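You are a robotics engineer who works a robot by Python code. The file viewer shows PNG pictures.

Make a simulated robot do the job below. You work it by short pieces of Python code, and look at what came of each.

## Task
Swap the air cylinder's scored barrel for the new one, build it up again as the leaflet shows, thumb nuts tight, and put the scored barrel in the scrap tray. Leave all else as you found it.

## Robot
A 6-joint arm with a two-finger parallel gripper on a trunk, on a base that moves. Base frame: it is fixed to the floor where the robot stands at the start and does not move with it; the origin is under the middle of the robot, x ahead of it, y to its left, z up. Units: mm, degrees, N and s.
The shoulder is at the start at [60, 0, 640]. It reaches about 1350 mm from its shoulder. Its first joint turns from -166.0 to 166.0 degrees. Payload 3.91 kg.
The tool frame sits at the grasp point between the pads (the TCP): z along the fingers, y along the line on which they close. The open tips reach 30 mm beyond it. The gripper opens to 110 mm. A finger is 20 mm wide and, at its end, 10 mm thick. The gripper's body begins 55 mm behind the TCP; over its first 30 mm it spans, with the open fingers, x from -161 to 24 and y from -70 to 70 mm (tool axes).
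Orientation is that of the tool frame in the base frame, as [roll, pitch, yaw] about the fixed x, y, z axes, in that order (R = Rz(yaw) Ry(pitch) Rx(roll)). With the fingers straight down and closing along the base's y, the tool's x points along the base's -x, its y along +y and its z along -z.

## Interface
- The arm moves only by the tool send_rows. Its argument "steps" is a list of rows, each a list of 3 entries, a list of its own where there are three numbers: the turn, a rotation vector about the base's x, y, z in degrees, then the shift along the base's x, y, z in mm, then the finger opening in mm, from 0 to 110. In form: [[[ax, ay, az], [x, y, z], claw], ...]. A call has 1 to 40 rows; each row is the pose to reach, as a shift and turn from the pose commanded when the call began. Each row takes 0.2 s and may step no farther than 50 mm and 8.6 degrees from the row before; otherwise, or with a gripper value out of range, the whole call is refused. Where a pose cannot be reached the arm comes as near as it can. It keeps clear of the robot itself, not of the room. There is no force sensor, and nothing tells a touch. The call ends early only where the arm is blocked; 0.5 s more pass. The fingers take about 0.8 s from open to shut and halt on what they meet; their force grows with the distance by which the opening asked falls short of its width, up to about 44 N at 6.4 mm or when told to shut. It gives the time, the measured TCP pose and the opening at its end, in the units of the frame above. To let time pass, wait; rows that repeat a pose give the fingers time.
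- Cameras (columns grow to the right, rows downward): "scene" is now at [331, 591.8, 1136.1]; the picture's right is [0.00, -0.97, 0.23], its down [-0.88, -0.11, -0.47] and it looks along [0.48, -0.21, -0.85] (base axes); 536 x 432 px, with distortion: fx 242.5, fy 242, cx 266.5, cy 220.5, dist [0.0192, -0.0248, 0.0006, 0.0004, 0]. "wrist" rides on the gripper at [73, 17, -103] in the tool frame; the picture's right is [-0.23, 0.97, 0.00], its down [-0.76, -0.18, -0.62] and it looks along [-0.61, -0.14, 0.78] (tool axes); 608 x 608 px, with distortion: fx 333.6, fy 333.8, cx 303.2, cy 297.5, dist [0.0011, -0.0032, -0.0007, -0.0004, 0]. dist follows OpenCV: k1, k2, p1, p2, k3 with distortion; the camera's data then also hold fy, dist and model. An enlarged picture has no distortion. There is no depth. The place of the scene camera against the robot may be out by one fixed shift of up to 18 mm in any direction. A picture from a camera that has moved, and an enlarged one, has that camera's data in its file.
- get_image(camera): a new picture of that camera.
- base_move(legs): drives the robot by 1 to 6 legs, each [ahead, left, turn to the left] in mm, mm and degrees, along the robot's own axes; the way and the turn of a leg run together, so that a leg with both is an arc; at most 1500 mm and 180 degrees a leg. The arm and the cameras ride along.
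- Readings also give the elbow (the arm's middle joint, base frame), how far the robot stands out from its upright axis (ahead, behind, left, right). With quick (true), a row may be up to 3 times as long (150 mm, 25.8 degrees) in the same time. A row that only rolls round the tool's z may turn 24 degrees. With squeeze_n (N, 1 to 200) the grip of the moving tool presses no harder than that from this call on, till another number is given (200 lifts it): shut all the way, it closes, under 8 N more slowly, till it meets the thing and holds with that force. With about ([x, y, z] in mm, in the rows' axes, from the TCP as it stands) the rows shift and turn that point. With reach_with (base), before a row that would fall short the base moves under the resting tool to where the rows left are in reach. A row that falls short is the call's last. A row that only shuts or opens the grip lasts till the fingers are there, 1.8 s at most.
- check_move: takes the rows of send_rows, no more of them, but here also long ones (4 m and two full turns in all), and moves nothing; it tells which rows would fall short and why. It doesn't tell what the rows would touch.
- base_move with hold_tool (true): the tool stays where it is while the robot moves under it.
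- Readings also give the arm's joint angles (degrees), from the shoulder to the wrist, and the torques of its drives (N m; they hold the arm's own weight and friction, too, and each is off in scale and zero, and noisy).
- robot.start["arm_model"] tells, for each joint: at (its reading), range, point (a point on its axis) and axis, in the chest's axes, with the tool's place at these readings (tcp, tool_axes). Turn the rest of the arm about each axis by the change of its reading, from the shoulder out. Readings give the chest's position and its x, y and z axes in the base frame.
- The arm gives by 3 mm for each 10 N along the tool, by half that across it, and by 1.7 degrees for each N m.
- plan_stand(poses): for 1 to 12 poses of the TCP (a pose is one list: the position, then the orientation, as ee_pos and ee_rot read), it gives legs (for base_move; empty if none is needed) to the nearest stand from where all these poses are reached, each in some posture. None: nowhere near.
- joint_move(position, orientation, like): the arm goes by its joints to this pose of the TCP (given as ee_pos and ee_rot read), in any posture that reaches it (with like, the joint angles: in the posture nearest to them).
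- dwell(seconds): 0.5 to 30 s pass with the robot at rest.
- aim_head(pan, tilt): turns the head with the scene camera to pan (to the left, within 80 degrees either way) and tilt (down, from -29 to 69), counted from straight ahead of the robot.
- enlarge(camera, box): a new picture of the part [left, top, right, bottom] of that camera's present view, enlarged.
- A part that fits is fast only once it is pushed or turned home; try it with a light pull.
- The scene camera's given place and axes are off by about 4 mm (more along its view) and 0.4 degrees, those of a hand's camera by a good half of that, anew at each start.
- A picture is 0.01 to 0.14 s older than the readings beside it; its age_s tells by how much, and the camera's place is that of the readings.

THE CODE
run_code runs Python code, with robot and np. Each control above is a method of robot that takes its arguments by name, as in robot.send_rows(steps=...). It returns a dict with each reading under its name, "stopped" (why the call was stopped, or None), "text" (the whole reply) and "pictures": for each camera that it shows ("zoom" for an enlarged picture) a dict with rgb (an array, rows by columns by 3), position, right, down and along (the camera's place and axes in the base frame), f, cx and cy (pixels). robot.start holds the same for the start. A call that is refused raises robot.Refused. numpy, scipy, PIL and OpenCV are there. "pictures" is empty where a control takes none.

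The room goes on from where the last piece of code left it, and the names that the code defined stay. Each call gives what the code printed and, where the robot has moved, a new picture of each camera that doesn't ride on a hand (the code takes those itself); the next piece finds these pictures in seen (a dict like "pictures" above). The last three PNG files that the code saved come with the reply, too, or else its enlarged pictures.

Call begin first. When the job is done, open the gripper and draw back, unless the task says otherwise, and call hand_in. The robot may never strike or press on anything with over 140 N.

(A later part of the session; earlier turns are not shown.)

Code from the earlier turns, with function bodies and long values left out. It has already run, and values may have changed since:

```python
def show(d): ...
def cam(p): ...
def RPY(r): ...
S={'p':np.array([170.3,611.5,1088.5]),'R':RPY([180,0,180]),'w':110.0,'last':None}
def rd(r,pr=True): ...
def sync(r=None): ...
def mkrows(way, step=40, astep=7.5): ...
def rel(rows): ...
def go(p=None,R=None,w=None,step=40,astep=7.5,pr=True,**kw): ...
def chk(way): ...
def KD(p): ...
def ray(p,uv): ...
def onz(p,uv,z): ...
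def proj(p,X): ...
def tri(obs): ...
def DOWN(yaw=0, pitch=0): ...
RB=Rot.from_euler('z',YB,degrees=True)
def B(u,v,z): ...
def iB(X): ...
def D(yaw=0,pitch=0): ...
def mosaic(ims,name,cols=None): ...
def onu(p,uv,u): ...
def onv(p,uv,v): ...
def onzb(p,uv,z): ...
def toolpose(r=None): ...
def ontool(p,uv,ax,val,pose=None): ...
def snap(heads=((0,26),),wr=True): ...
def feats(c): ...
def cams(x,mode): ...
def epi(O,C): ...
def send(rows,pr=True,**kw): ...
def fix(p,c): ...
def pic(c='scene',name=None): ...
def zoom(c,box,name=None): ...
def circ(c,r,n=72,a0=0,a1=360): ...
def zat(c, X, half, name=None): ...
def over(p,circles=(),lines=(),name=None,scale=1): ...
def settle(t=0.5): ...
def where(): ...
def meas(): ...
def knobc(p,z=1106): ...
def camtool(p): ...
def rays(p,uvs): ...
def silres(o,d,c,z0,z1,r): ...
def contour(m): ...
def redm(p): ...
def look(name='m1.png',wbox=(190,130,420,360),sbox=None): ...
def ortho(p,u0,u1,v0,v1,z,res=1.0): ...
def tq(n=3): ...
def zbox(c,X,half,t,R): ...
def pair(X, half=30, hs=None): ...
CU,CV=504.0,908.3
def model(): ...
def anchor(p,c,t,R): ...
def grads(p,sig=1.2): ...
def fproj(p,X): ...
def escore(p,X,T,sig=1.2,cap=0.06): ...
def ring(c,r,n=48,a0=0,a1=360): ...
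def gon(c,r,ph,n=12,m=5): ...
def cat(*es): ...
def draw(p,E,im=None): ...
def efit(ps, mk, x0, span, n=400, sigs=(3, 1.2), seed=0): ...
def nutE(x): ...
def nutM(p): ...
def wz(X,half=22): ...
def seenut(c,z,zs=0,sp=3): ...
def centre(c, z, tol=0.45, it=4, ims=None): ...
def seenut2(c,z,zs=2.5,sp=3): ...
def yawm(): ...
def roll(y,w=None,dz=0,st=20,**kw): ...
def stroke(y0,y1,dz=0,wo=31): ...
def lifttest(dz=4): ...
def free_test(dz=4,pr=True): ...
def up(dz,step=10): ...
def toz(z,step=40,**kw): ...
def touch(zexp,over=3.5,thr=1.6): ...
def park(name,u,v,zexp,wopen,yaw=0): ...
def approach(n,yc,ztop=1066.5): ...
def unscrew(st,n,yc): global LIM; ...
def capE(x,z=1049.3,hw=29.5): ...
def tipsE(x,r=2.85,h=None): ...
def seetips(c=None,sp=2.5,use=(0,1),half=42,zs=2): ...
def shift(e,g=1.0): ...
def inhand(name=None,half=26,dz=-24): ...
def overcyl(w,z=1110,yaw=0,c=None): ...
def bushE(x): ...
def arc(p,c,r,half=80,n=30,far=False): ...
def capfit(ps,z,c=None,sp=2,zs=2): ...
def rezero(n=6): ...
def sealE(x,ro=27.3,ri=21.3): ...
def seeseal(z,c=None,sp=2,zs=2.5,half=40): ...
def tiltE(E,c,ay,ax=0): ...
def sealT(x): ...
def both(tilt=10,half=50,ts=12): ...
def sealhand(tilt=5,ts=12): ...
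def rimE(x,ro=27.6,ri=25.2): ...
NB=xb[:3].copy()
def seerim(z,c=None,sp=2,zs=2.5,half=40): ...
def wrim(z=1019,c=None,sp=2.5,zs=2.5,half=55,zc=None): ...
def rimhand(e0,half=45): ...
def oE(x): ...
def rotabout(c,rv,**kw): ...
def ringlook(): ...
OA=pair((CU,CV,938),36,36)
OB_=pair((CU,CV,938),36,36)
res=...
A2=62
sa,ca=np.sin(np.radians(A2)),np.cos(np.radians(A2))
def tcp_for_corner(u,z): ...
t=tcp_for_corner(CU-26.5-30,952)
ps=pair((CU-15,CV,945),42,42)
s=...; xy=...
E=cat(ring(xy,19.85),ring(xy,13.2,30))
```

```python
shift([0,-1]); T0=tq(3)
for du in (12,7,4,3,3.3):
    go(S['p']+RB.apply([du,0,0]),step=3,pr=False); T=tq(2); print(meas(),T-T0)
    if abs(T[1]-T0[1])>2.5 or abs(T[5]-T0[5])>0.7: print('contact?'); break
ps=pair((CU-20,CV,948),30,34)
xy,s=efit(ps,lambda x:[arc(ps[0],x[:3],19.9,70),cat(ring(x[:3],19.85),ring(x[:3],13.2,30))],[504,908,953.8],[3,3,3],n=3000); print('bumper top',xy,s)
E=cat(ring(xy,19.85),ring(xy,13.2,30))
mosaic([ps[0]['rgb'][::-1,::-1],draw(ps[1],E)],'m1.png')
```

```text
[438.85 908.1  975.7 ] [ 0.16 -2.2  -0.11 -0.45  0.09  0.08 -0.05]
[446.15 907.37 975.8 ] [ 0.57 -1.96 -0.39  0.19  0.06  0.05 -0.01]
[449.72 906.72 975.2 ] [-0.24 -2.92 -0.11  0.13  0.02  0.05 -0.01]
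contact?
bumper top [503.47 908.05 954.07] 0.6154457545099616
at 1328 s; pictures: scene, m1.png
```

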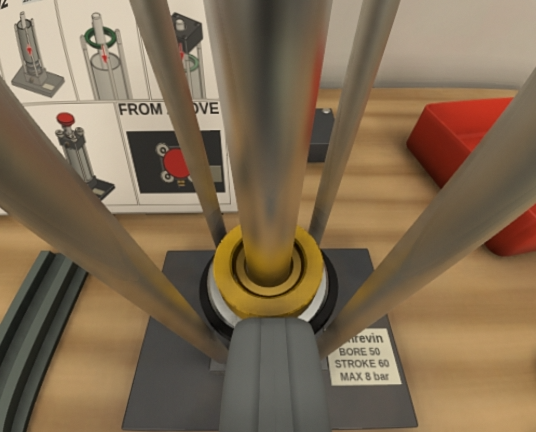

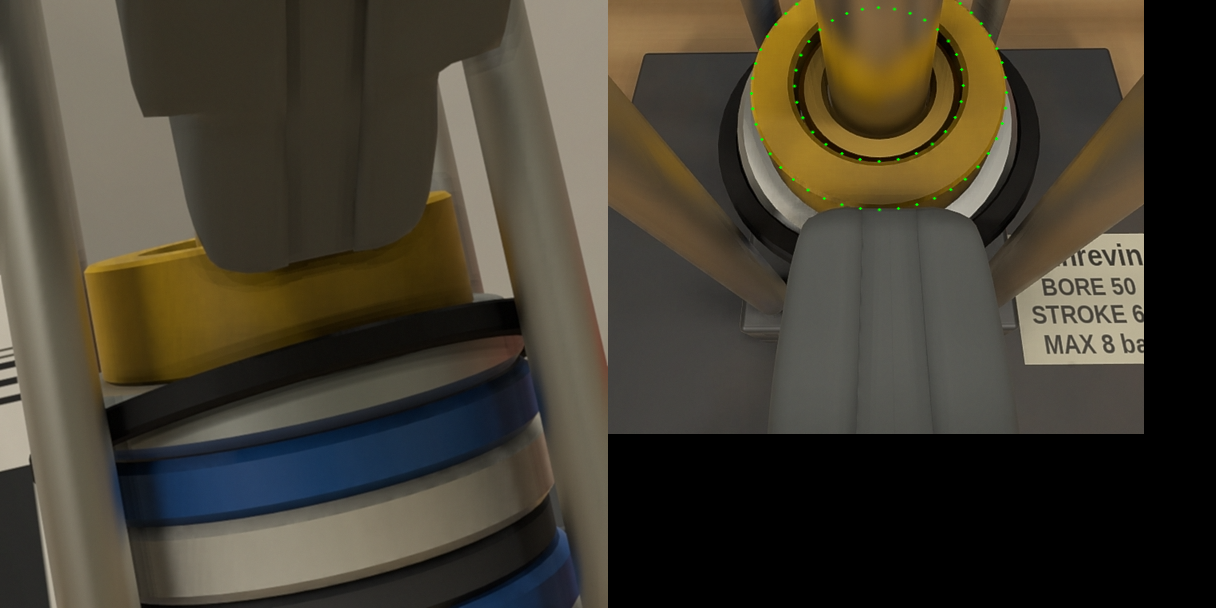

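```python
T0=tq(3)
for du in (3.3,3):
    go(S['p']+RB.apply([du,0,0]),step=3,pr=False); T=tq(2); print(meas(),T-T0)
    assert abs(T[5]-T0[5])<0.6
ps=pair((CU-20,CV,948),30,34)
xy,s=efit(ps,lambda x:[arc(ps[0],x[:3],19.9,70),cat(ring(x[:3],19.85),ring(x[:3],13.2,30))],[504,908,953.8],[3,3,3],n=3000); print('bumper top',xy,s,'corner u rel',iB(S['p'])[0]-10*ca+29.7*sa-xy[0])
T0=tq(2); ims=[]
for dz in (4,2,1.5,1.5):
    up(-dz,2); T=tq(2); print(S['p'][2]-10*sa-29.7*ca,T-T0); ims.append(wz((CU-20,CV,935),42)['rgb'][::-1,::-1])
    if T[3]-T0[3]>2: break
mosaic(ims,'m1.png',2)
```

```text
[453.81 906.83 975.5 ] [ 0.14 -0.62  0.02 -0.08  0.1  -0.07 -0.11]
[456.14 907.42 975.2 ] [-0.8  -0.39  0.36  0.28  0.05  0.01  0.02]
bumper top [503.62 907.92 953.92] 0.5787678450686187 corner u rel -26.815824341834286
947.9999999999999 [ 0.16 -0.2  -0.69 -0.56  0.02  0.12  0.04]
945.9999999999999 [-0.14  0.41 -0.59 -0.06  0.05  0.1   0.14]
944.4999999999999 [ 0.41  0.23 -0.55  0.14 -0.04  0.1   0.07]
942.9999999999999 [ 0.29 -0.17 -0.32  0.45  0.    0.21  0.1 ]
at 1340 s; pictures: scene, m1.png
```

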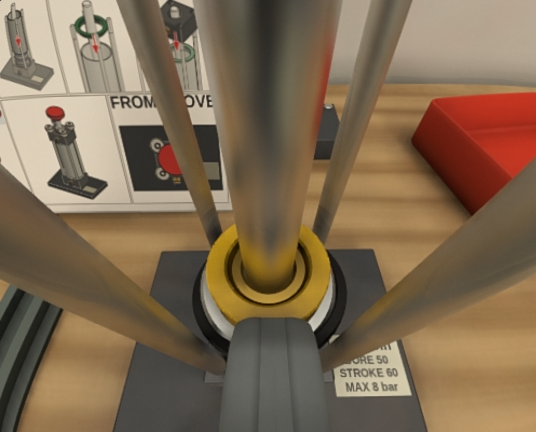

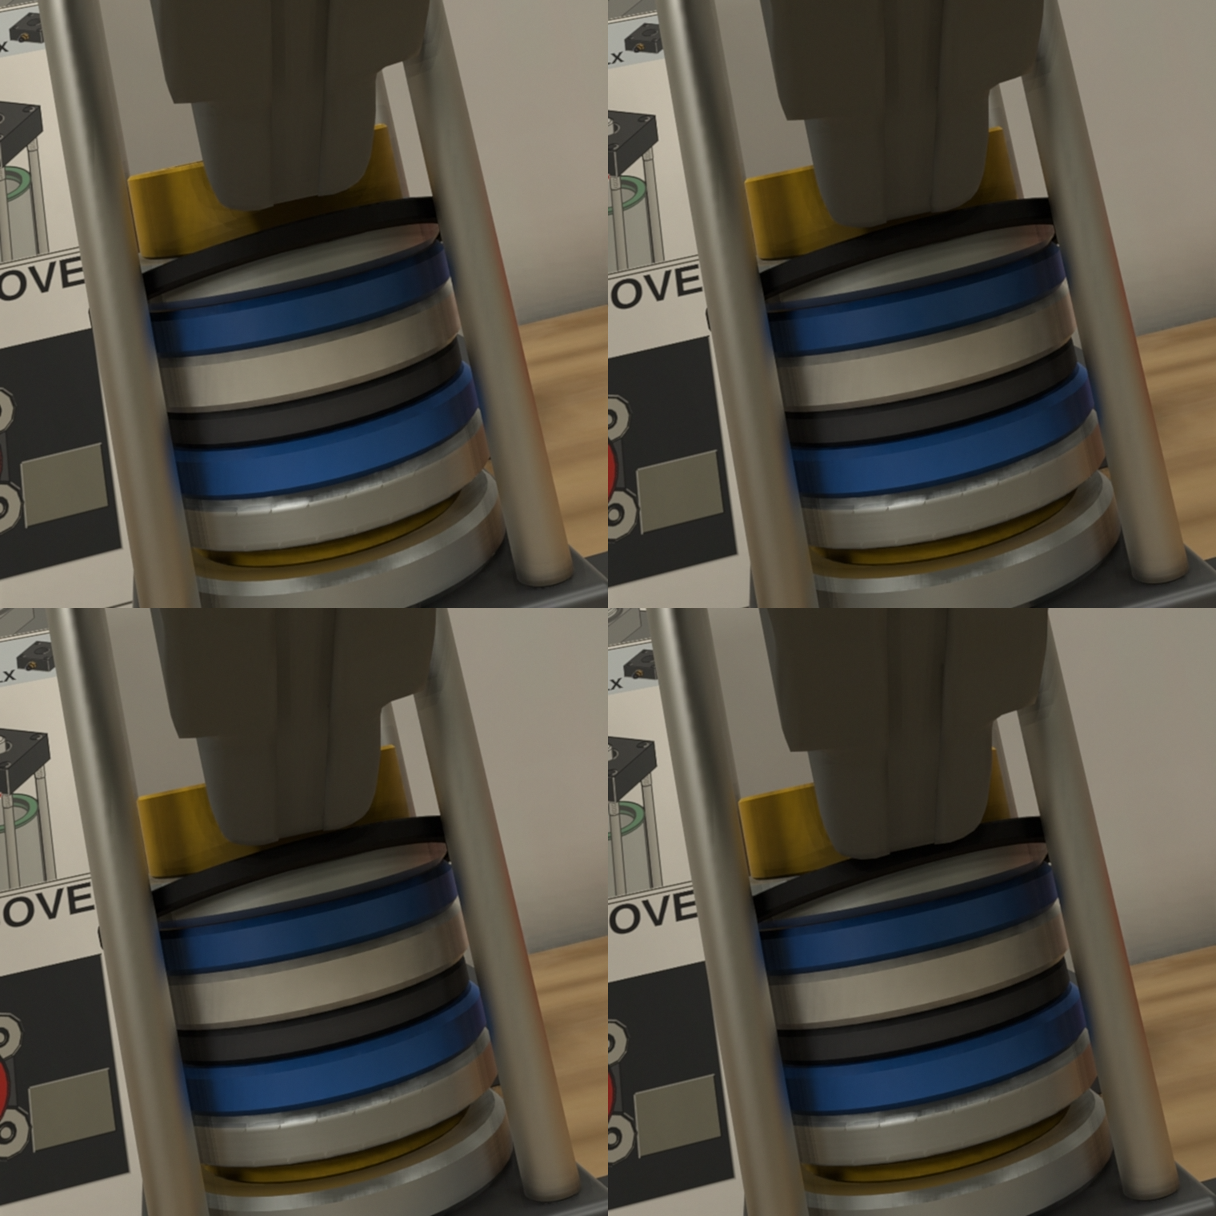

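```python
ims=[]
for dz in (1.5,1.5):
    up(-dz,2); T=tq(2); print(S['p'][2]-10*sa-29.7*ca,T-T0); ims.append(wz((CU-20,CV,930),42)['rgb'][::-1,::-1])
    if T[3]-T0[3]>2: break
mosaic(ims,'m1.png',2)
```

```text
941.4999999999999 [ 0.31  0.12 -1.68  0.25  0.1   0.08  0.1 ]
939.9999999999999 [ 0.05 -0.23 -1.05 -0.13  0.05  0.17  0.17]
at 1343 s; pictures: scene, m1.png
```

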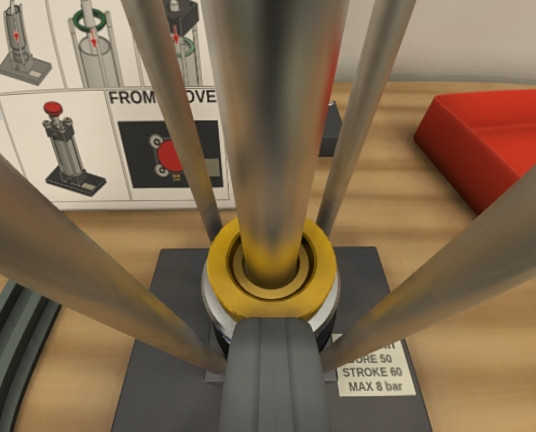

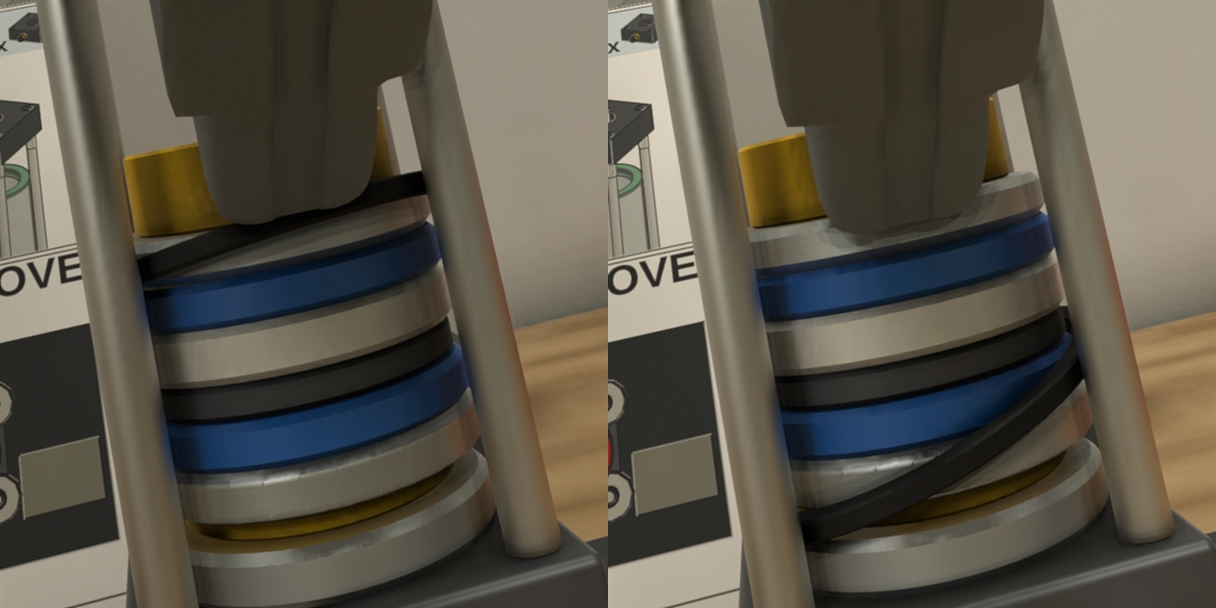

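```python
go(S['p']+RB.apply([-60,0,10]),step=6,pr=False); go(B(380,CV,960),D(0,42),w=60,step=15,pr=False); settle(); where()
OA=pair((CU,CV,920),40,40)
toz(1160); go(B(CU,CV-110,1160),D(90,30),pr=False); go(B(CU,CV-125,975),D(90,42),step=15,pr=False); settle(); where()
OB_=pair((CU,CV,920),40,40); mosaic([OA[0]['rgb'][::-1,::-1],OA[1]['rgb'],OB_[0]['rgb'][::-1,::-1],OB_[1]['rgb']],'m1.png',2)
```

```text
at [381.44 908.32 959.3 ] ang [  0.3 -42.   -0.2] cmd [380.  908.3 960. ] w 59.7 t 1347.6
at [505.34 783.5  975.4 ] ang [  0.2 -41.7  89.9] cmd [504.  783.3 975. ] w 59.7 t 1356.0
at 1356 s; pictures: scene, m1.png
```

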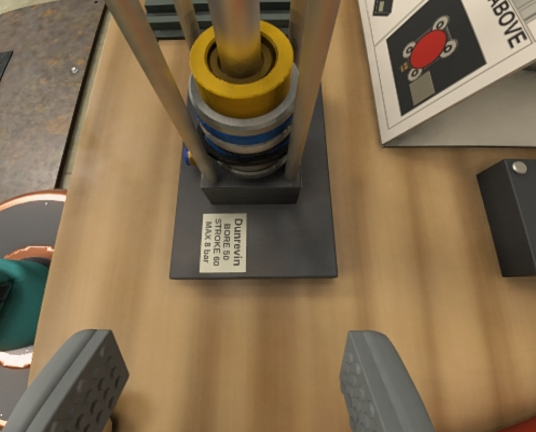

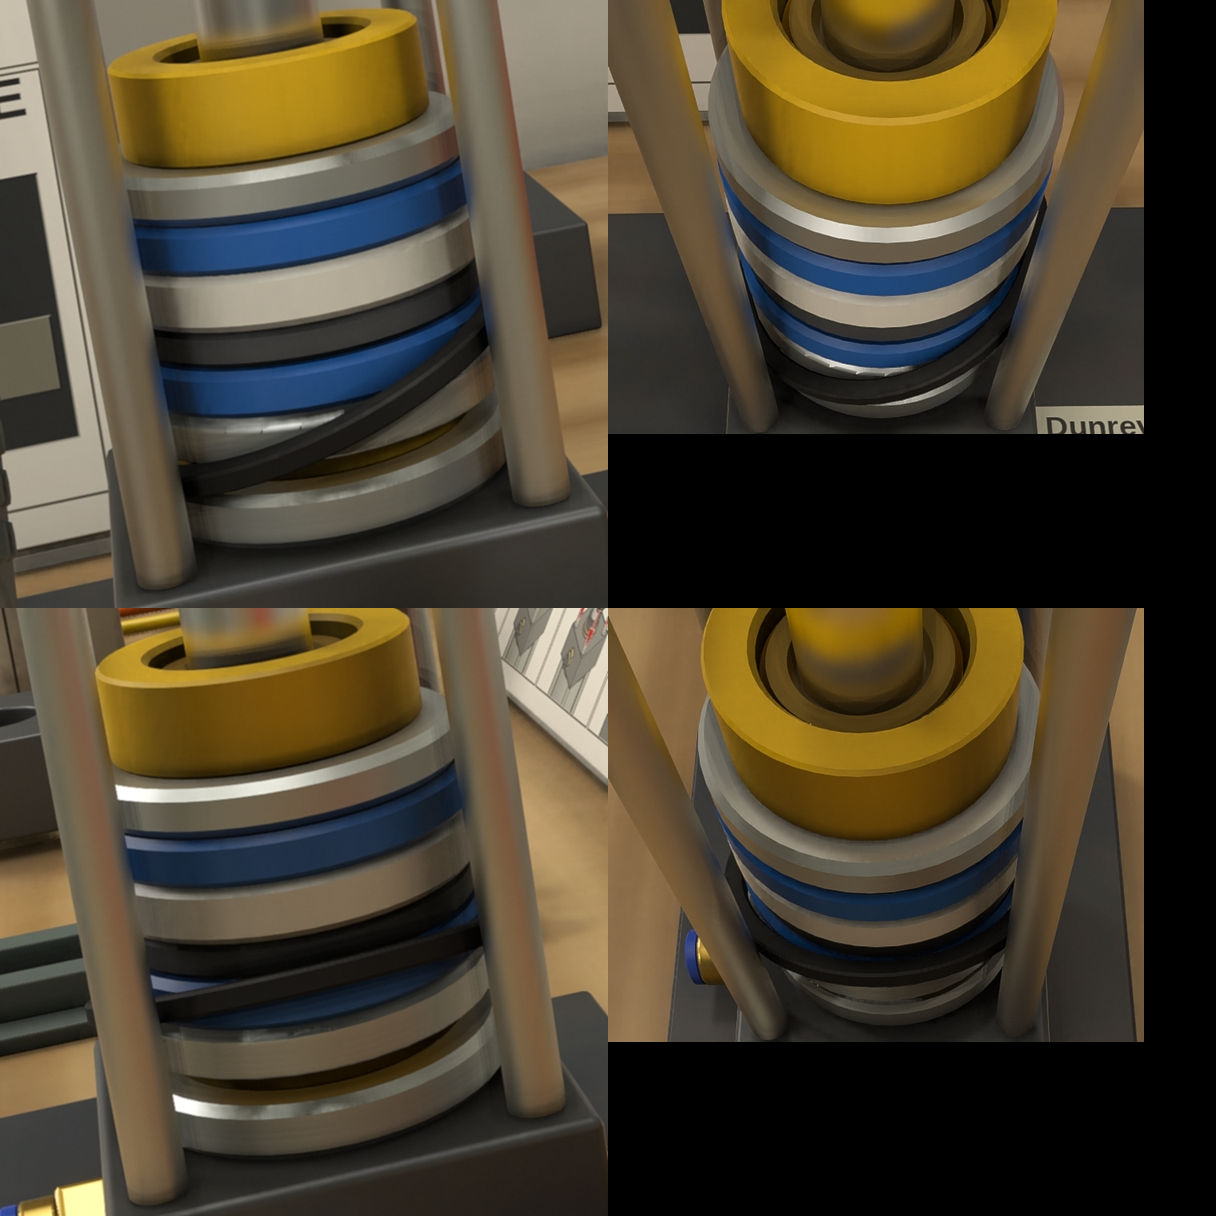

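```python
go(B(CU,CV-150,1060),D(90,42),step=20,pr=False); toz(1160); go(B(540,600,1160),D(0.5,0),w=70,pr=False); rezero(6)
go(B(NB[0],NB[1],1100),pr=False); toz(1025,15); settle()
x,s,im=seerim(970,sp=4,zs=3); e=x-iB(S['p']); print(e,s); shift(e,0.9)
toz(x[2]+19.5,6); settle()
for i in range(3):
    x,s,im=seerim(970,sp=2.5,zs=3); e=x-iB(S['p']); print(e,s)
    if np.linalg.norm(e[:2])<0.7: break
    shift(e,0.7)
mosaic(im,'m1.png'); where()
```

```text
rezero [-0.31  1.    0.7 ]
[ -1.85   4.11 -52.82] 0.8844854709523835
[ -1.46   1.24 -21.74] 0.7772588930324895
[  0.35  -0.53 -22.49] 0.8179342975310808
at [573.97 437.67 992.3 ] ang [-0.1  0.2  0.4] cmd [573.31 438.79 991.68] w 69.6 t 1378.9
at 1379 s; pictures: scene, m1.png
```

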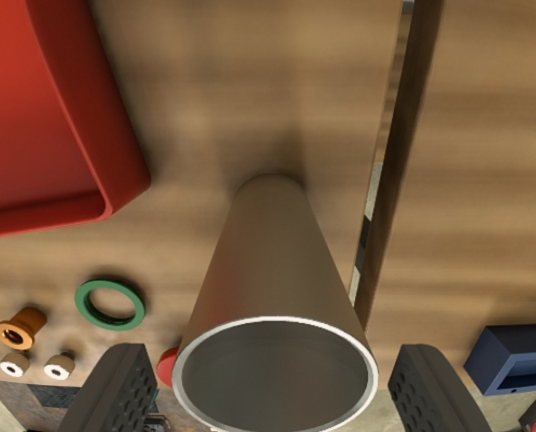

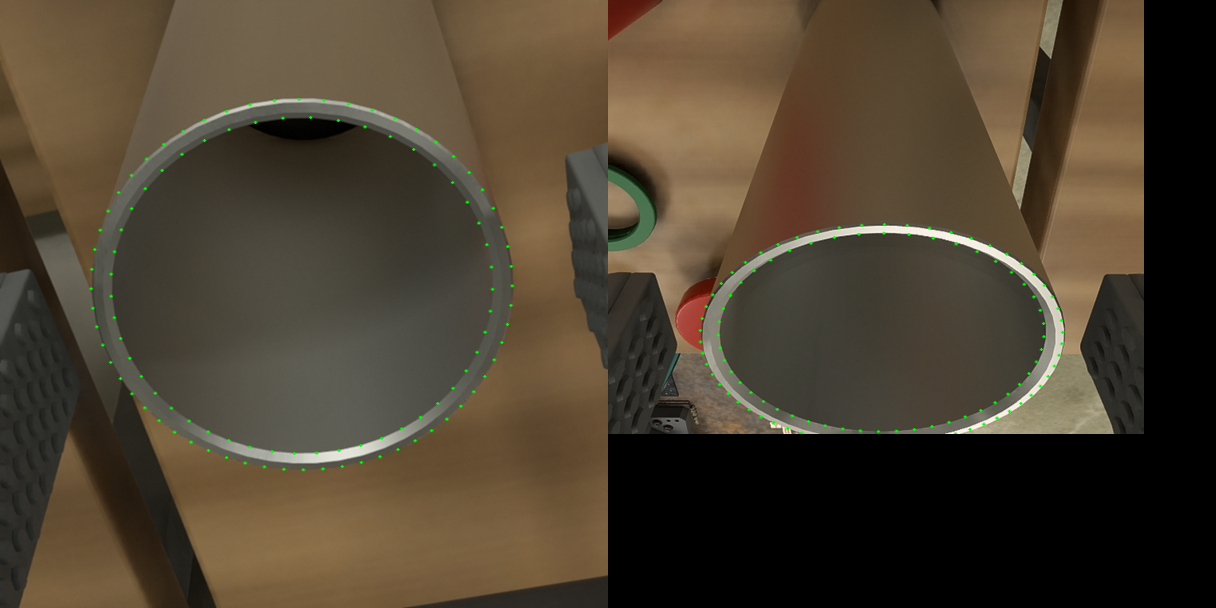

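```python
up(-2.7,3); go(w=0,pr=False,squeeze_n=200); settle(); where()
x,s,im=seerim(S['p'][2]-20); NR0=x-iB(S['p']); print(NR0,s)
up(20,4); toz(1258,12); settle()
def barrelhand(c0=None):
    c=iB(S['p']); x,s,im=seerim(c[2]+NR0[2]); top=x
    zb=x[2]-119.4; ps=pair((c[0],c[1],zb),42,42)
    xb,s2=efit(ps,lambda y:[arc(p,(y[0],y[1],zb),27.5,55,40) for p in ps],[x[0],x[1]],[3,3],n=500)
    print('top',top-c,round(s,2),'bottom',xb-c[:2],round(s2,2))
    return top,np.r_[xb,zb],ps,im
top,bot,ps,im=barrelhand(); mosaic([draw(p,arc(p,bot,27.5,55,40)) for p in ps],'m1.png')
```

```text
at [573.51 437.87 988.1 ] ang [0.1 0.4 0.3] cmd [573.31 438.79 988.98] w 54.3 t 1381.0
[  0.33   0.03 -18.65] 0.7140505755027784
top [  0.32   0.04 -18.62] 0.72 bottom [ 0.21 -0.23] 0.69
at 1388 s; pictures: scene, m1.png
```

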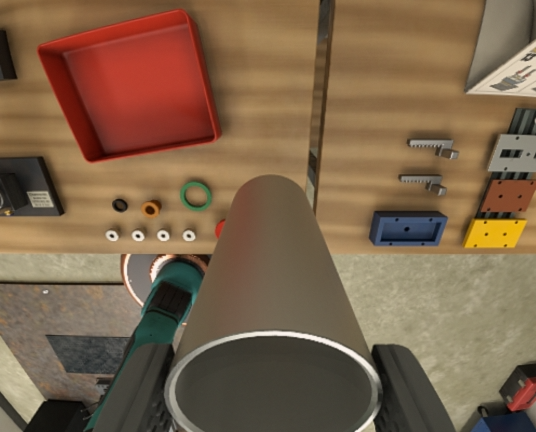

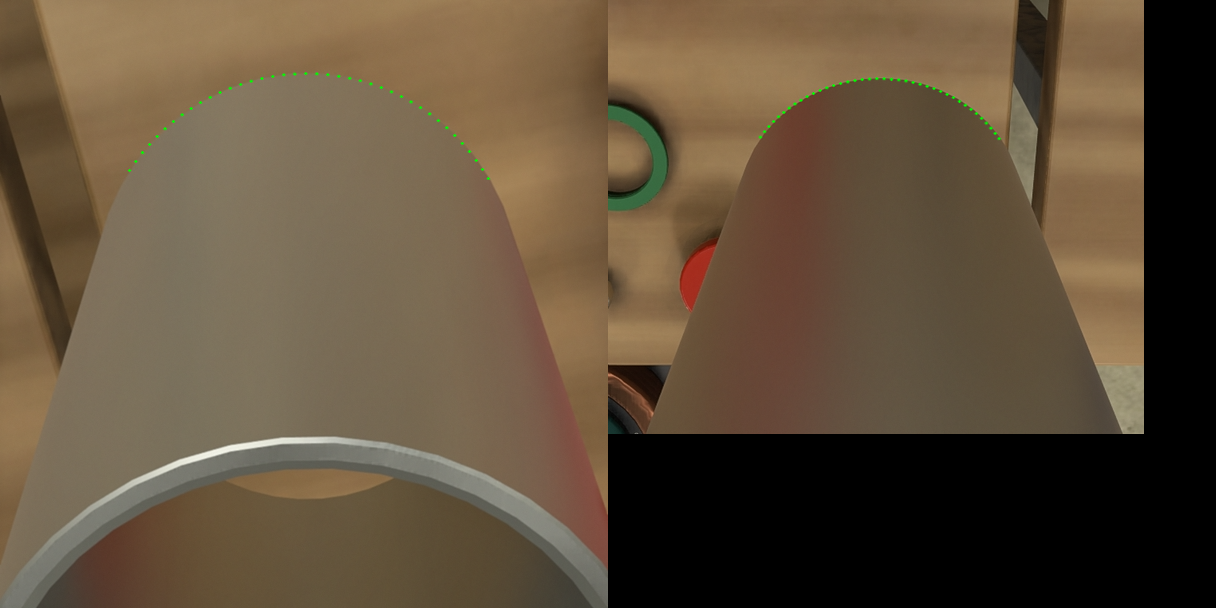

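```python
go(B(CU,CV-0.5,1258),step=14,pr=False); settle(); top,bot,ps,im=barrelhand()
assert abs(top[2]-S['p'][2]-NR0[2])<3
toz(1217,5); settle()
def tipsN(p,x):
    # the two tips on the camera's side
    X,T=tipsE(x,3.0); o=iB(p['position']); k=np.sign(X[:,0]-x[0])==np.sign(o[0]-x[0]); return X[k],T[k]
def align_barrel():
    top,bot,ps,im=barrelhand()
    xt,s=efit(ps,lambda x:[tipsN(p,x) for p in ps],[CU,CV,1069.8,.5],[3.5,3.5,2,0],n=2500); e=xt[:2]-bot[:2]
    print('tips',xt,round(s,2),'tips-bottom',e)
    return e,[draw(p,cat(arc(p,bot,27.5,55,40),tipsN(p,xt))) for p in ps]
for i in range(4):
    e,ims=align_barrel()
    if np.linalg.norm(e)<0.5 or i==3: break
    shift(e,0.8)
mosaic(ims,'m1.png')
```

```text
top [  0.31   0.01 -19.63] 0.67 bottom [ 0.38 -0.24] 0.79
top [  0.3   -0.   -19.63] 0.69 bottom [ 0.46 -0.27] 0.8
tips [ 504.67  909.13 1070.52    0.5 ] 0.99 tips-bottom [0.21 1.6 ]
top [  0.3   -0.02 -19.63] 0.69 bottom [ 0.36 -0.38] 0.81
tips [ 504.52  908.85 1070.02    0.5 ] 0.99 tips-bottom [-0.01  0.15]
at 1400 s; pictures: scene, m1.png
```

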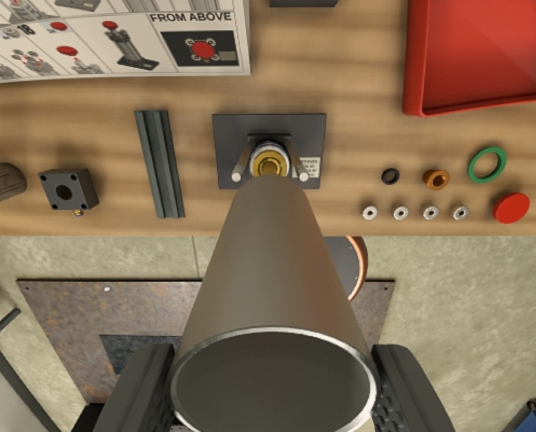

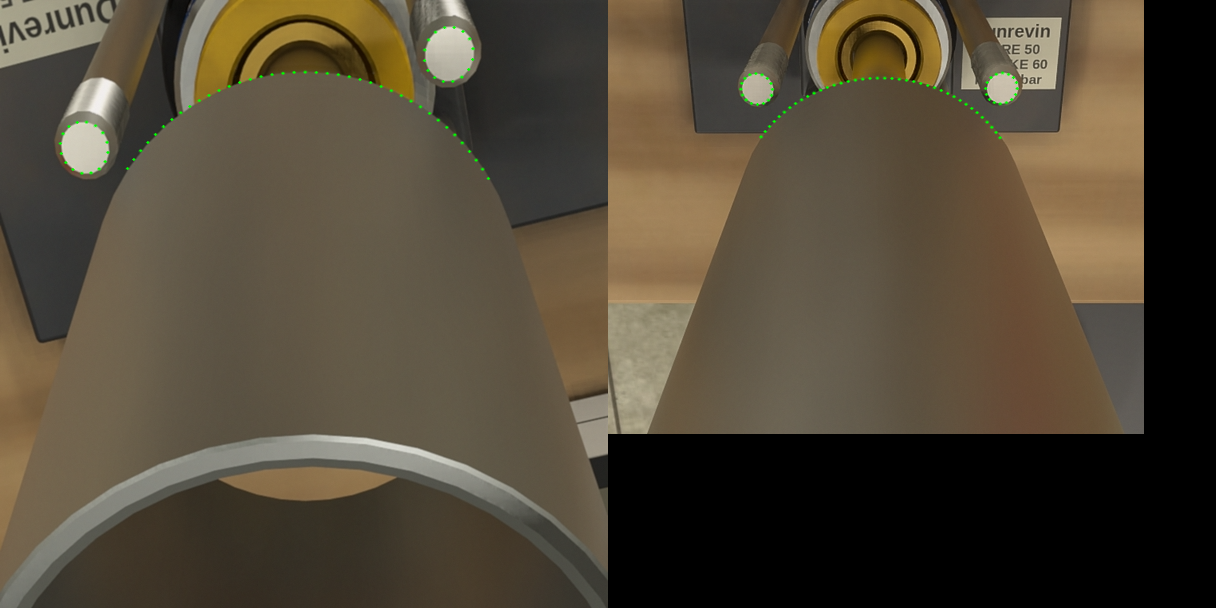

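```python
OFF=139.7
def down(zs,step=3,thr=2.6,T0=None):
    T0=tq(2) if T0 is None else T0
    for z in zs:
        toz(z,step); T=tq(2); print(round(z,1),meas(),T-T0)
        if T[3]-T0[3]>thr: print('resistance'); return False
    return True
ok=down([1212,1207,1202,1185,1160])
if ok: ok=down([1130,1100,1090])
top,bot,ps,im=barrelhand()
xw,s=efit(ps,lambda x:[arc(p,x[:3],24.6,50) for p in ps],[CU,CV,943],[2.5,2.5,0],n=500); print('washer',xw,s)
mosaic([draw(p,arc(p,bot,27.5,55,40)) for p in ps],'m1.png')
```

```text
1212 [ 503.87  907.12 1212.2 ] [-1.27  0.22  0.56 -0.54  0.12 -0.04 -0.12]
1207 [ 504.74  908.17 1206.8 ] [-0.67  0.56 -0.21 -0.84 -0.02 -0.07 -0.05]
1202 [ 503.19  909.01 1202.1 ] [-1.21  0.72  0.1  -0.15  0.15  0.03 -0.15]
1185 [ 504.91  907.9  1184.8 ] [ 0.14  1.45  0.19 -0.47  0.03 -0.08 -0.12]
1160 [ 503.09  908.99 1160.4 ] [-0.35  1.45 -0.62 -1.5  -0.01 -0.16 -0.09]
1130 [ 504.11  907.8  1129.9 ] [ 0.17 -0.43  0.46 -0.57 -0.06 -0.02 -0.09]
1100 [ 506.07  909.43 1100.  ] [-0.5  -0.12  0.38 -0.48  0.06  0.04  0.12]
1090 [ 504.26  908.46 1089.4 ] [-0.85  0.18  0.3  -1.28  0.09  0.08 -0.12]
top [  0.35   0.03 -19.69] 0.67 bottom [ 0.39 -0.34] 0.8
washer [507.33 908.84 943.  ] 0.4912420971644496
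at 1423 s; pictures: scene, m1.png
```

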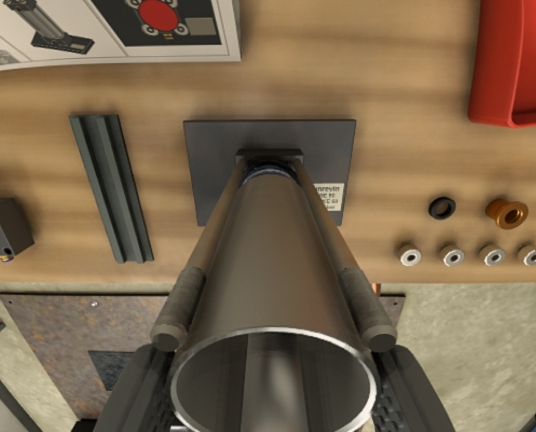

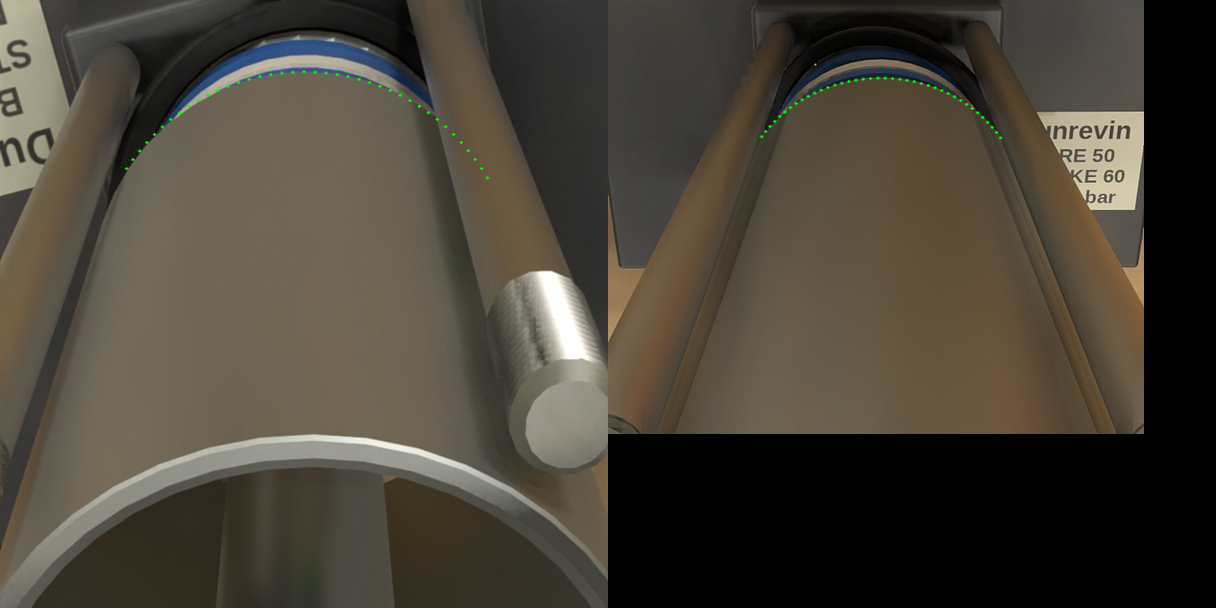

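```python
T0=tq(3)
ok=down([1086,1083.5,1081,1078.5,1076,1073,1070,1067],step=2,T0=T0)
top,bot,ps,im=barrelhand(); ps=pair((CU,CV,915),32,32)
mosaic([p['rgb'] for p in ps],'m1.png')
```

```text
1086 [ 504.69  907.95 1086.4 ] [-0.43  0.19 -0.15 -0.51 -0.12 -0.04 -0.07]
1083.5 [ 504.96  908.12 1084.  ] [-0.41  0.35  1.09 -0.03 -0.   -0.04 -0.08]
1081 [ 503.62  908.91 1080.7 ] [ 0.31 -0.3  -0.18 -0.65 -0.01 -0.07 -0.09]
1078.5 [ 504.47  910.47 1077.7 ] [ 0.05  0.26  0.05 -0.52 -0.07 -0.08  0.03]
1076 [ 503.84  909.69 1076.6 ] [-0.3   0.87  0.65 -0.9  -0.03 -0.08 -0.06]
1073 [ 503.77  908.75 1072.3 ] [-0.01 -0.03  0.5  -0.59  0.   -0.17 -0.08]
1070 [ 504.74  908.17 1070.3 ] [-0.3   0.54  0.53 -0.14 -0.03  0.08 -0.04]
1067 [ 503.91  909.81 1066.5 ] [-0.6   0.13  0.26  0.06  0.21  0.04 -0.08]
top [  0.37  -0.09 -19.66] 0.6 bottom [ 0.56 -0.65] 0.8
at 1439 s; pictures: scene, m1.png
```

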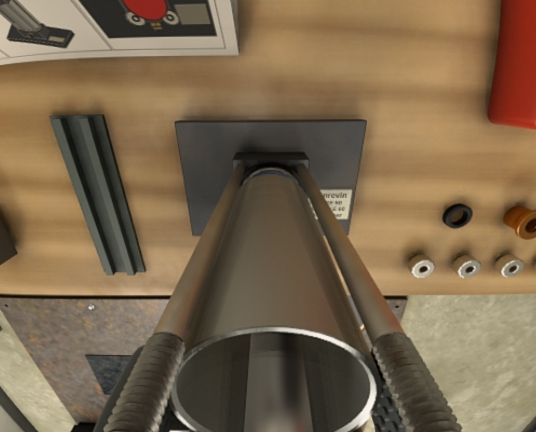

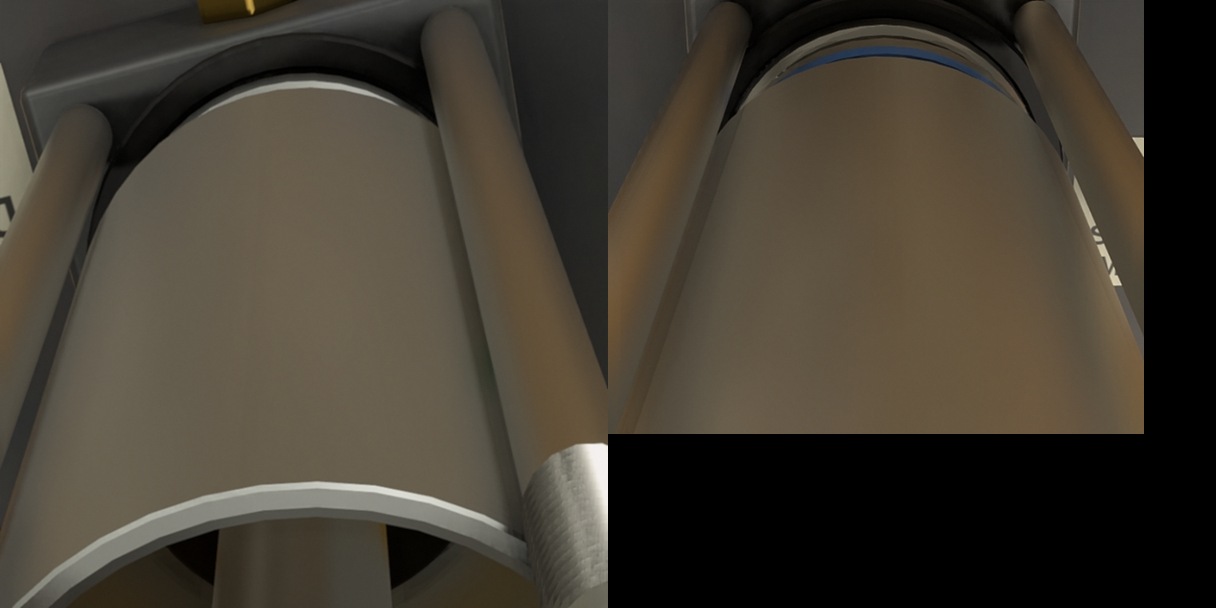

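```python
ps=pair((CU,CV,890),40,40)
xo,s=efit(ps,lambda x:[arc(p,x[:3],x[3],35) for p in ps],[CU,CV,898,28.5],[1.5,1.5,3,0],n=1000); print(xo,s)
def bright(im,g=0.55): return (255*(im/255.)**g).astype(np.uint8)
mosaic([bright(p['rgb']) for p in ps]+[draw(p,arc(p,xo[:3],xo[3],35)) for p in ps],'m1.png',2)
```

```text
[505.38 907.96 896.82  28.5 ] 0.8243520796936306
at 1439 s; pictures: m1.png
```

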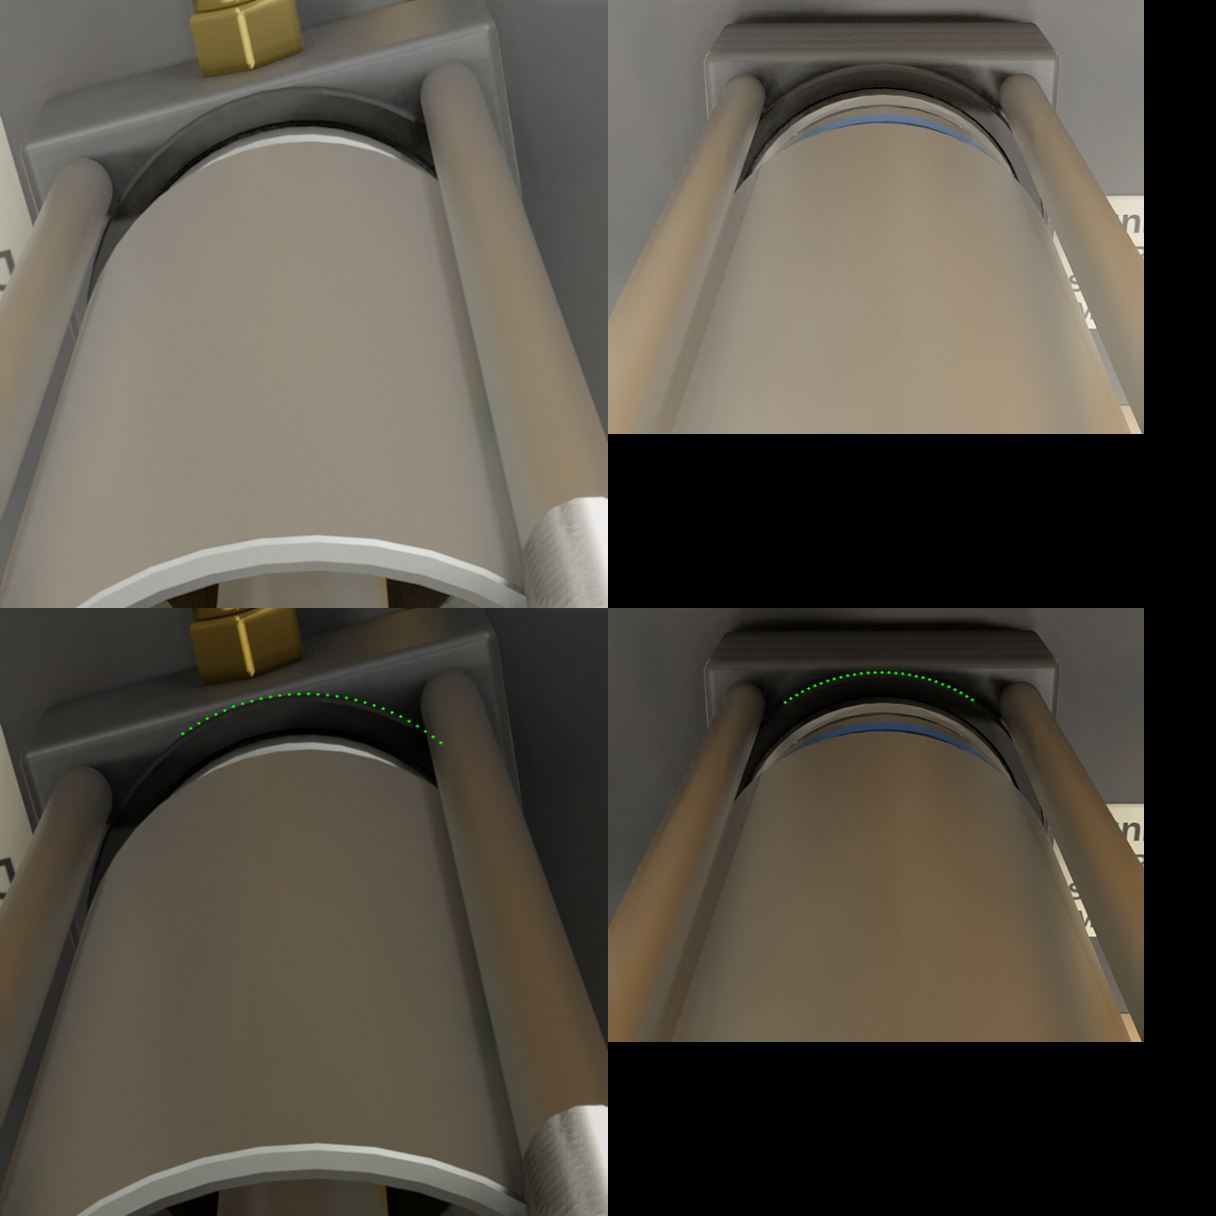

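```python
ok=down([1063,1059,1055,1052,1049.5,1047.5,1046.5],step=2,T0=T0)
x,s,im=seerim(S['p'][2]-19.6); print(x,x-iB(S['p']),s)
if ok:
    for f in (4,2,1):
        go(w=0,pr=False,squeeze_n=f); settle(1.0); x,s,im=seerim(S['p'][2]-23.5,zs=5); print(f,S['last']['width'],x,x-iB(S['p']),s)
        if x[2]-S['p'][2]<-26: break
mosaic(im,'m1.png')
```

```text
1063 [ 503.65  909.64 1062.1 ] [-0.13  0.53 -0.32 -0.3   0.01  0.01 -0.06]
1059 [ 503.29  908.21 1059.3 ] [-0.47  0.86 -0.09 -0.51 -0.13 -0.1  -0.01]
1055 [ 504.62  907.83 1055.6 ] [ 0.95  0.11  0.41 -0.73 -0.78 -0.15 -0.  ]
1052 [ 504.77  907.24 1051.7 ] [ 0.03  1.09 -0.1   0.48 -0.19 -0.11 -0.06]
1049.5 [ 503.65  907.17 1048.7 ] [ 0.79 -0.23 -0.28 -0.53 -0.43  0.   -0.01]
1047.5 [ 504.8   906.73 1045.1 ] [ 0.6   1.59  0.78  0.52 -0.42  0.   -0.09]
1046.5 [ 504.8   906.73 1045.1 ] [ 1.74  1.44  0.51  1.76 -0.41 -0.02  0.  ]
[ 504.63  909.15 1026.79] [  0.46   0.07 -19.71] 0.6067287066858824
4 54.4 [ 504.58  909.06 1026.74] [  0.41  -0.02 -19.76] 0.6147115383473578
2 54.6 [ 504.62  909.07 1026.73] [  0.45  -0.02 -19.77] 0.6135659476497439
1 54.6 [ 504.54  909.12 1026.7 ] [  0.37   0.04 -19.8 ] 0.6080473135395146
at 1456 s; pictures: scene, m1.png
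```

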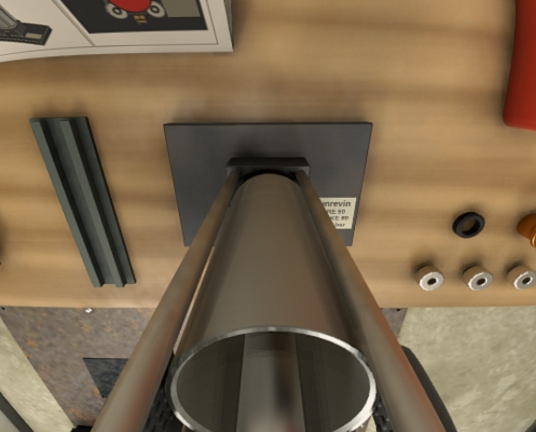

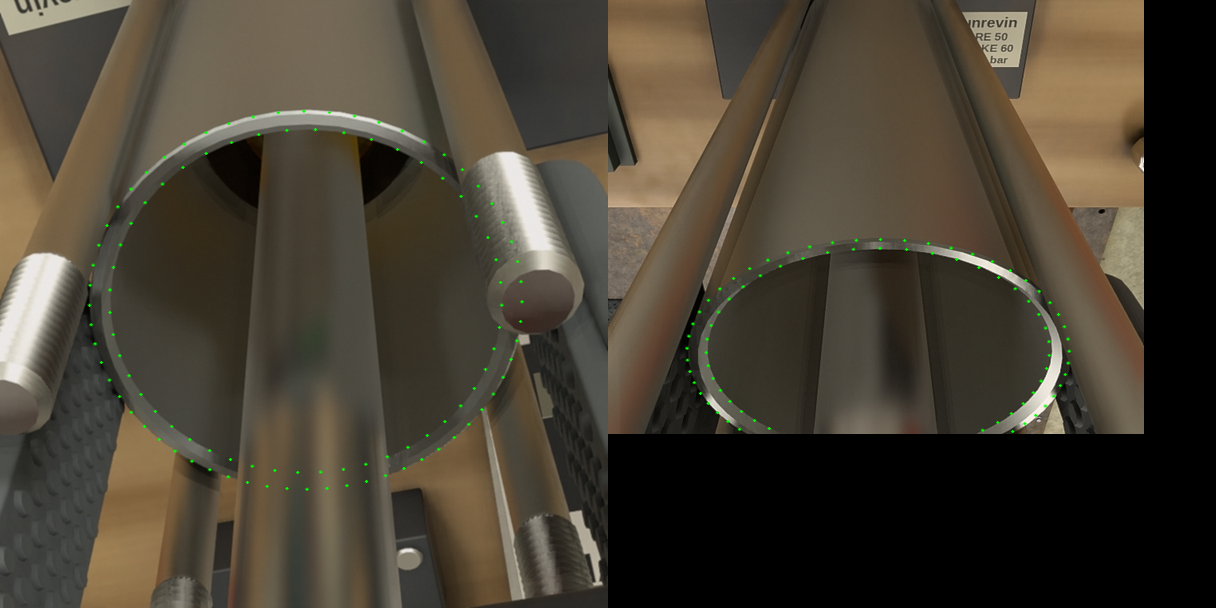

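```python
go(w=58,pr=False,squeeze_n=200); settle(1.0); go(w=64,pr=False)
x,s,im=seerim(S['p'][2]-25,zs=5); print(x,x-iB(S['p']),s)
toz(1056,4); settle(); x,s,im2=seerim(1019,zs=5); print(x,x-iB(S['p']),s)
mosaic(im+im2,'m1.png',2)
```

```text
[ 505.29  910.54 1018.75] [  1.12   1.45 -27.75] 0.712361709521881
[ 505.2   909.82 1019.02] [  1.03   0.73 -36.98] 0.7231332315606376
at 1459 s; pictures: scene, m1.png
```

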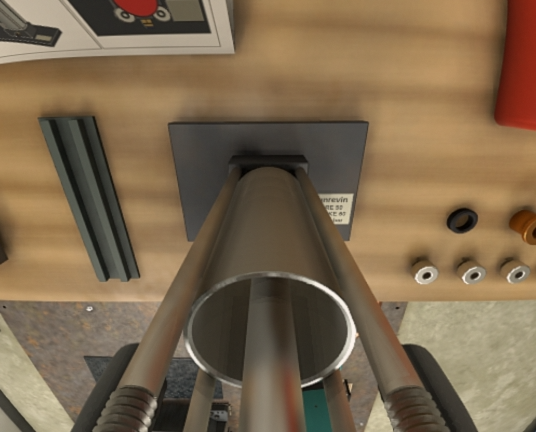

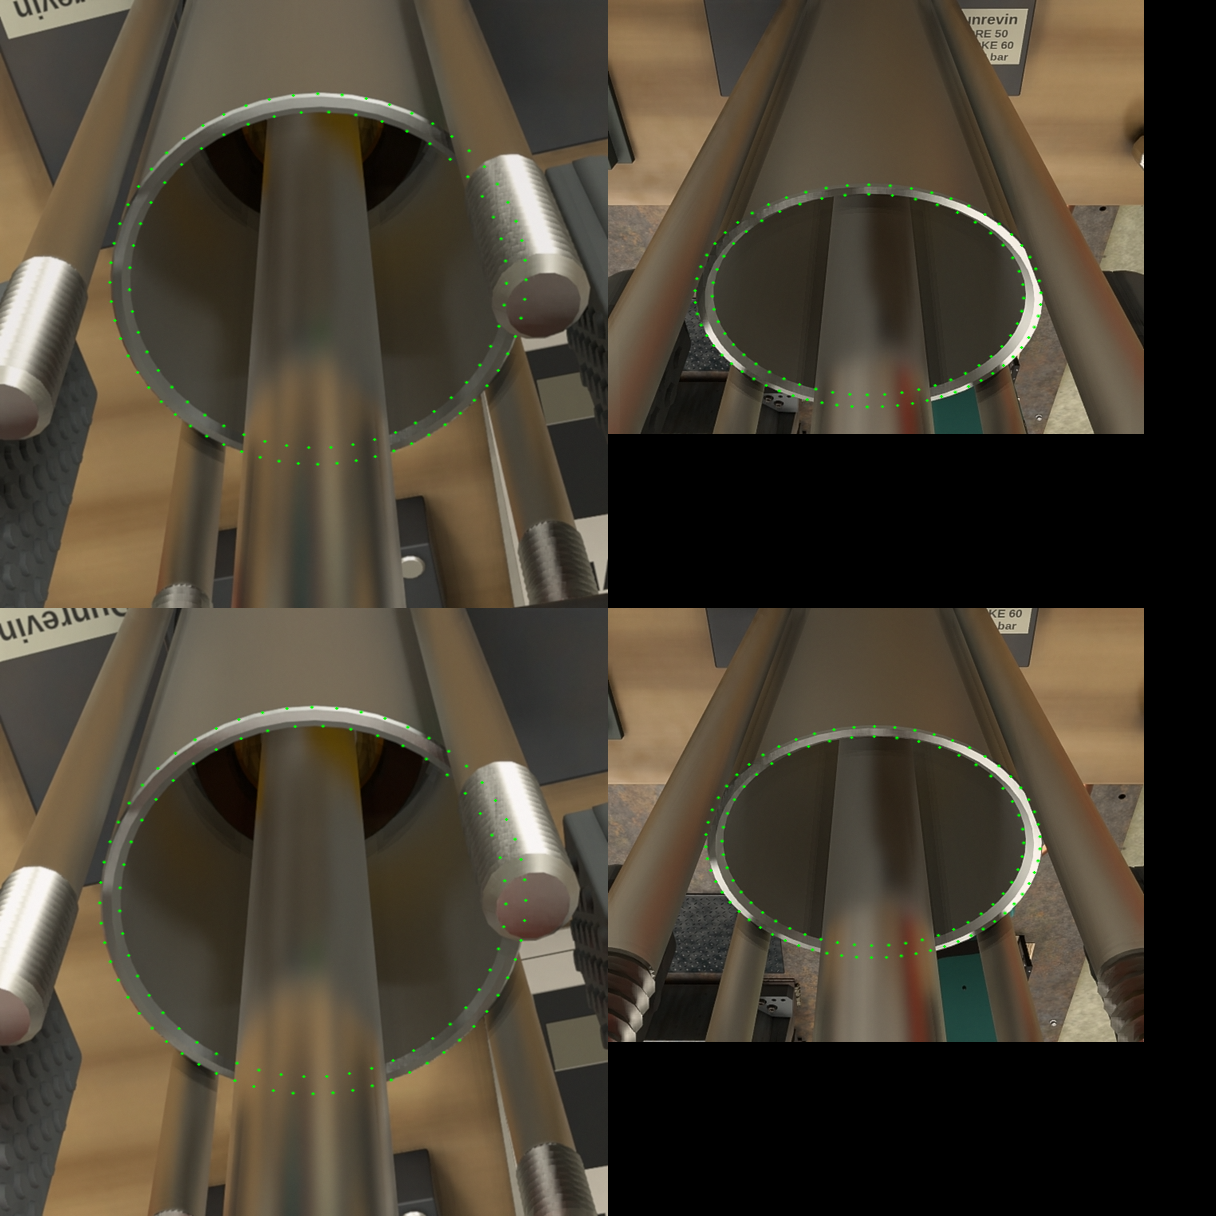

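```python
shift([0.8,0.5]); go(w=45,pr=False); T0=tq(2)
for z in (1051,1049,1047.5,1046,1044.5,1043):
    toz(z,2); T=tq(2); print(z,meas(),T-T0)
    if T[3]-T0[3]>7: break
toz(1130,8); go(w=66,pr=False); settle()
x,s,im=seetips(half=40); print(x,s); ps=pair((CU,CV,1019),40,40)
xo,s=efit(ps,lambda x:rimE(x,27.42,25.0),[x[0],x[1],1019],[1.5,1.5,3],n=2000); print(xo,s,xo-x[:3])
G2=pair((CU,CV,1095),25,25); xr,s=efit(G2,lambda x:ring(x[:3],6.6),[x[0],x[1],1102],[2,2,2],n=1000); print('rod',xr-x[:3],s)
mosaic([draw(p,rimE(xo,27.42,25)) for p in ps],'m1.png')
```

```text
1051 [ 504.11  907.8  1051.1 ] [-0.66 -0.14  0.36  0.41 -0.03  0.02  0.07]
1049 [ 506.2   908.12 1048.4 ] [-0.    0.86 -0.47  1.02 -0.02 -0.12 -0.07]
1047.5 [ 506.15  908.32 1048.4 ] [-0.49  1.4   0.03  1.65  0.05 -0.04 -0.01]
1046 [ 506.1  908.1 1048.4] [ 0.33  3.1  -0.5   3.35 -0.23  0.01  0.04]
1044.5 [ 506.13  908.   1048.4 ] [ 0.59  3.48 -0.23  5.   -0.43  0.15 -0.02]
1043 [ 506.08  908.19 1048.4 ] [-0.82  6.35 -0.51  8.63  0.03  0.07 -0.02]
[ 505.13  908.51 1070.69    0.58] 0.8639259145947848
[ 505.44  908.38 1019.43] 0.7097780655469446 [  0.31  -0.13 -51.26]
rod [-0.34 -0.52 31.77] 0.7862578666558239
at 1475 s; pictures: scene, m1.png
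```

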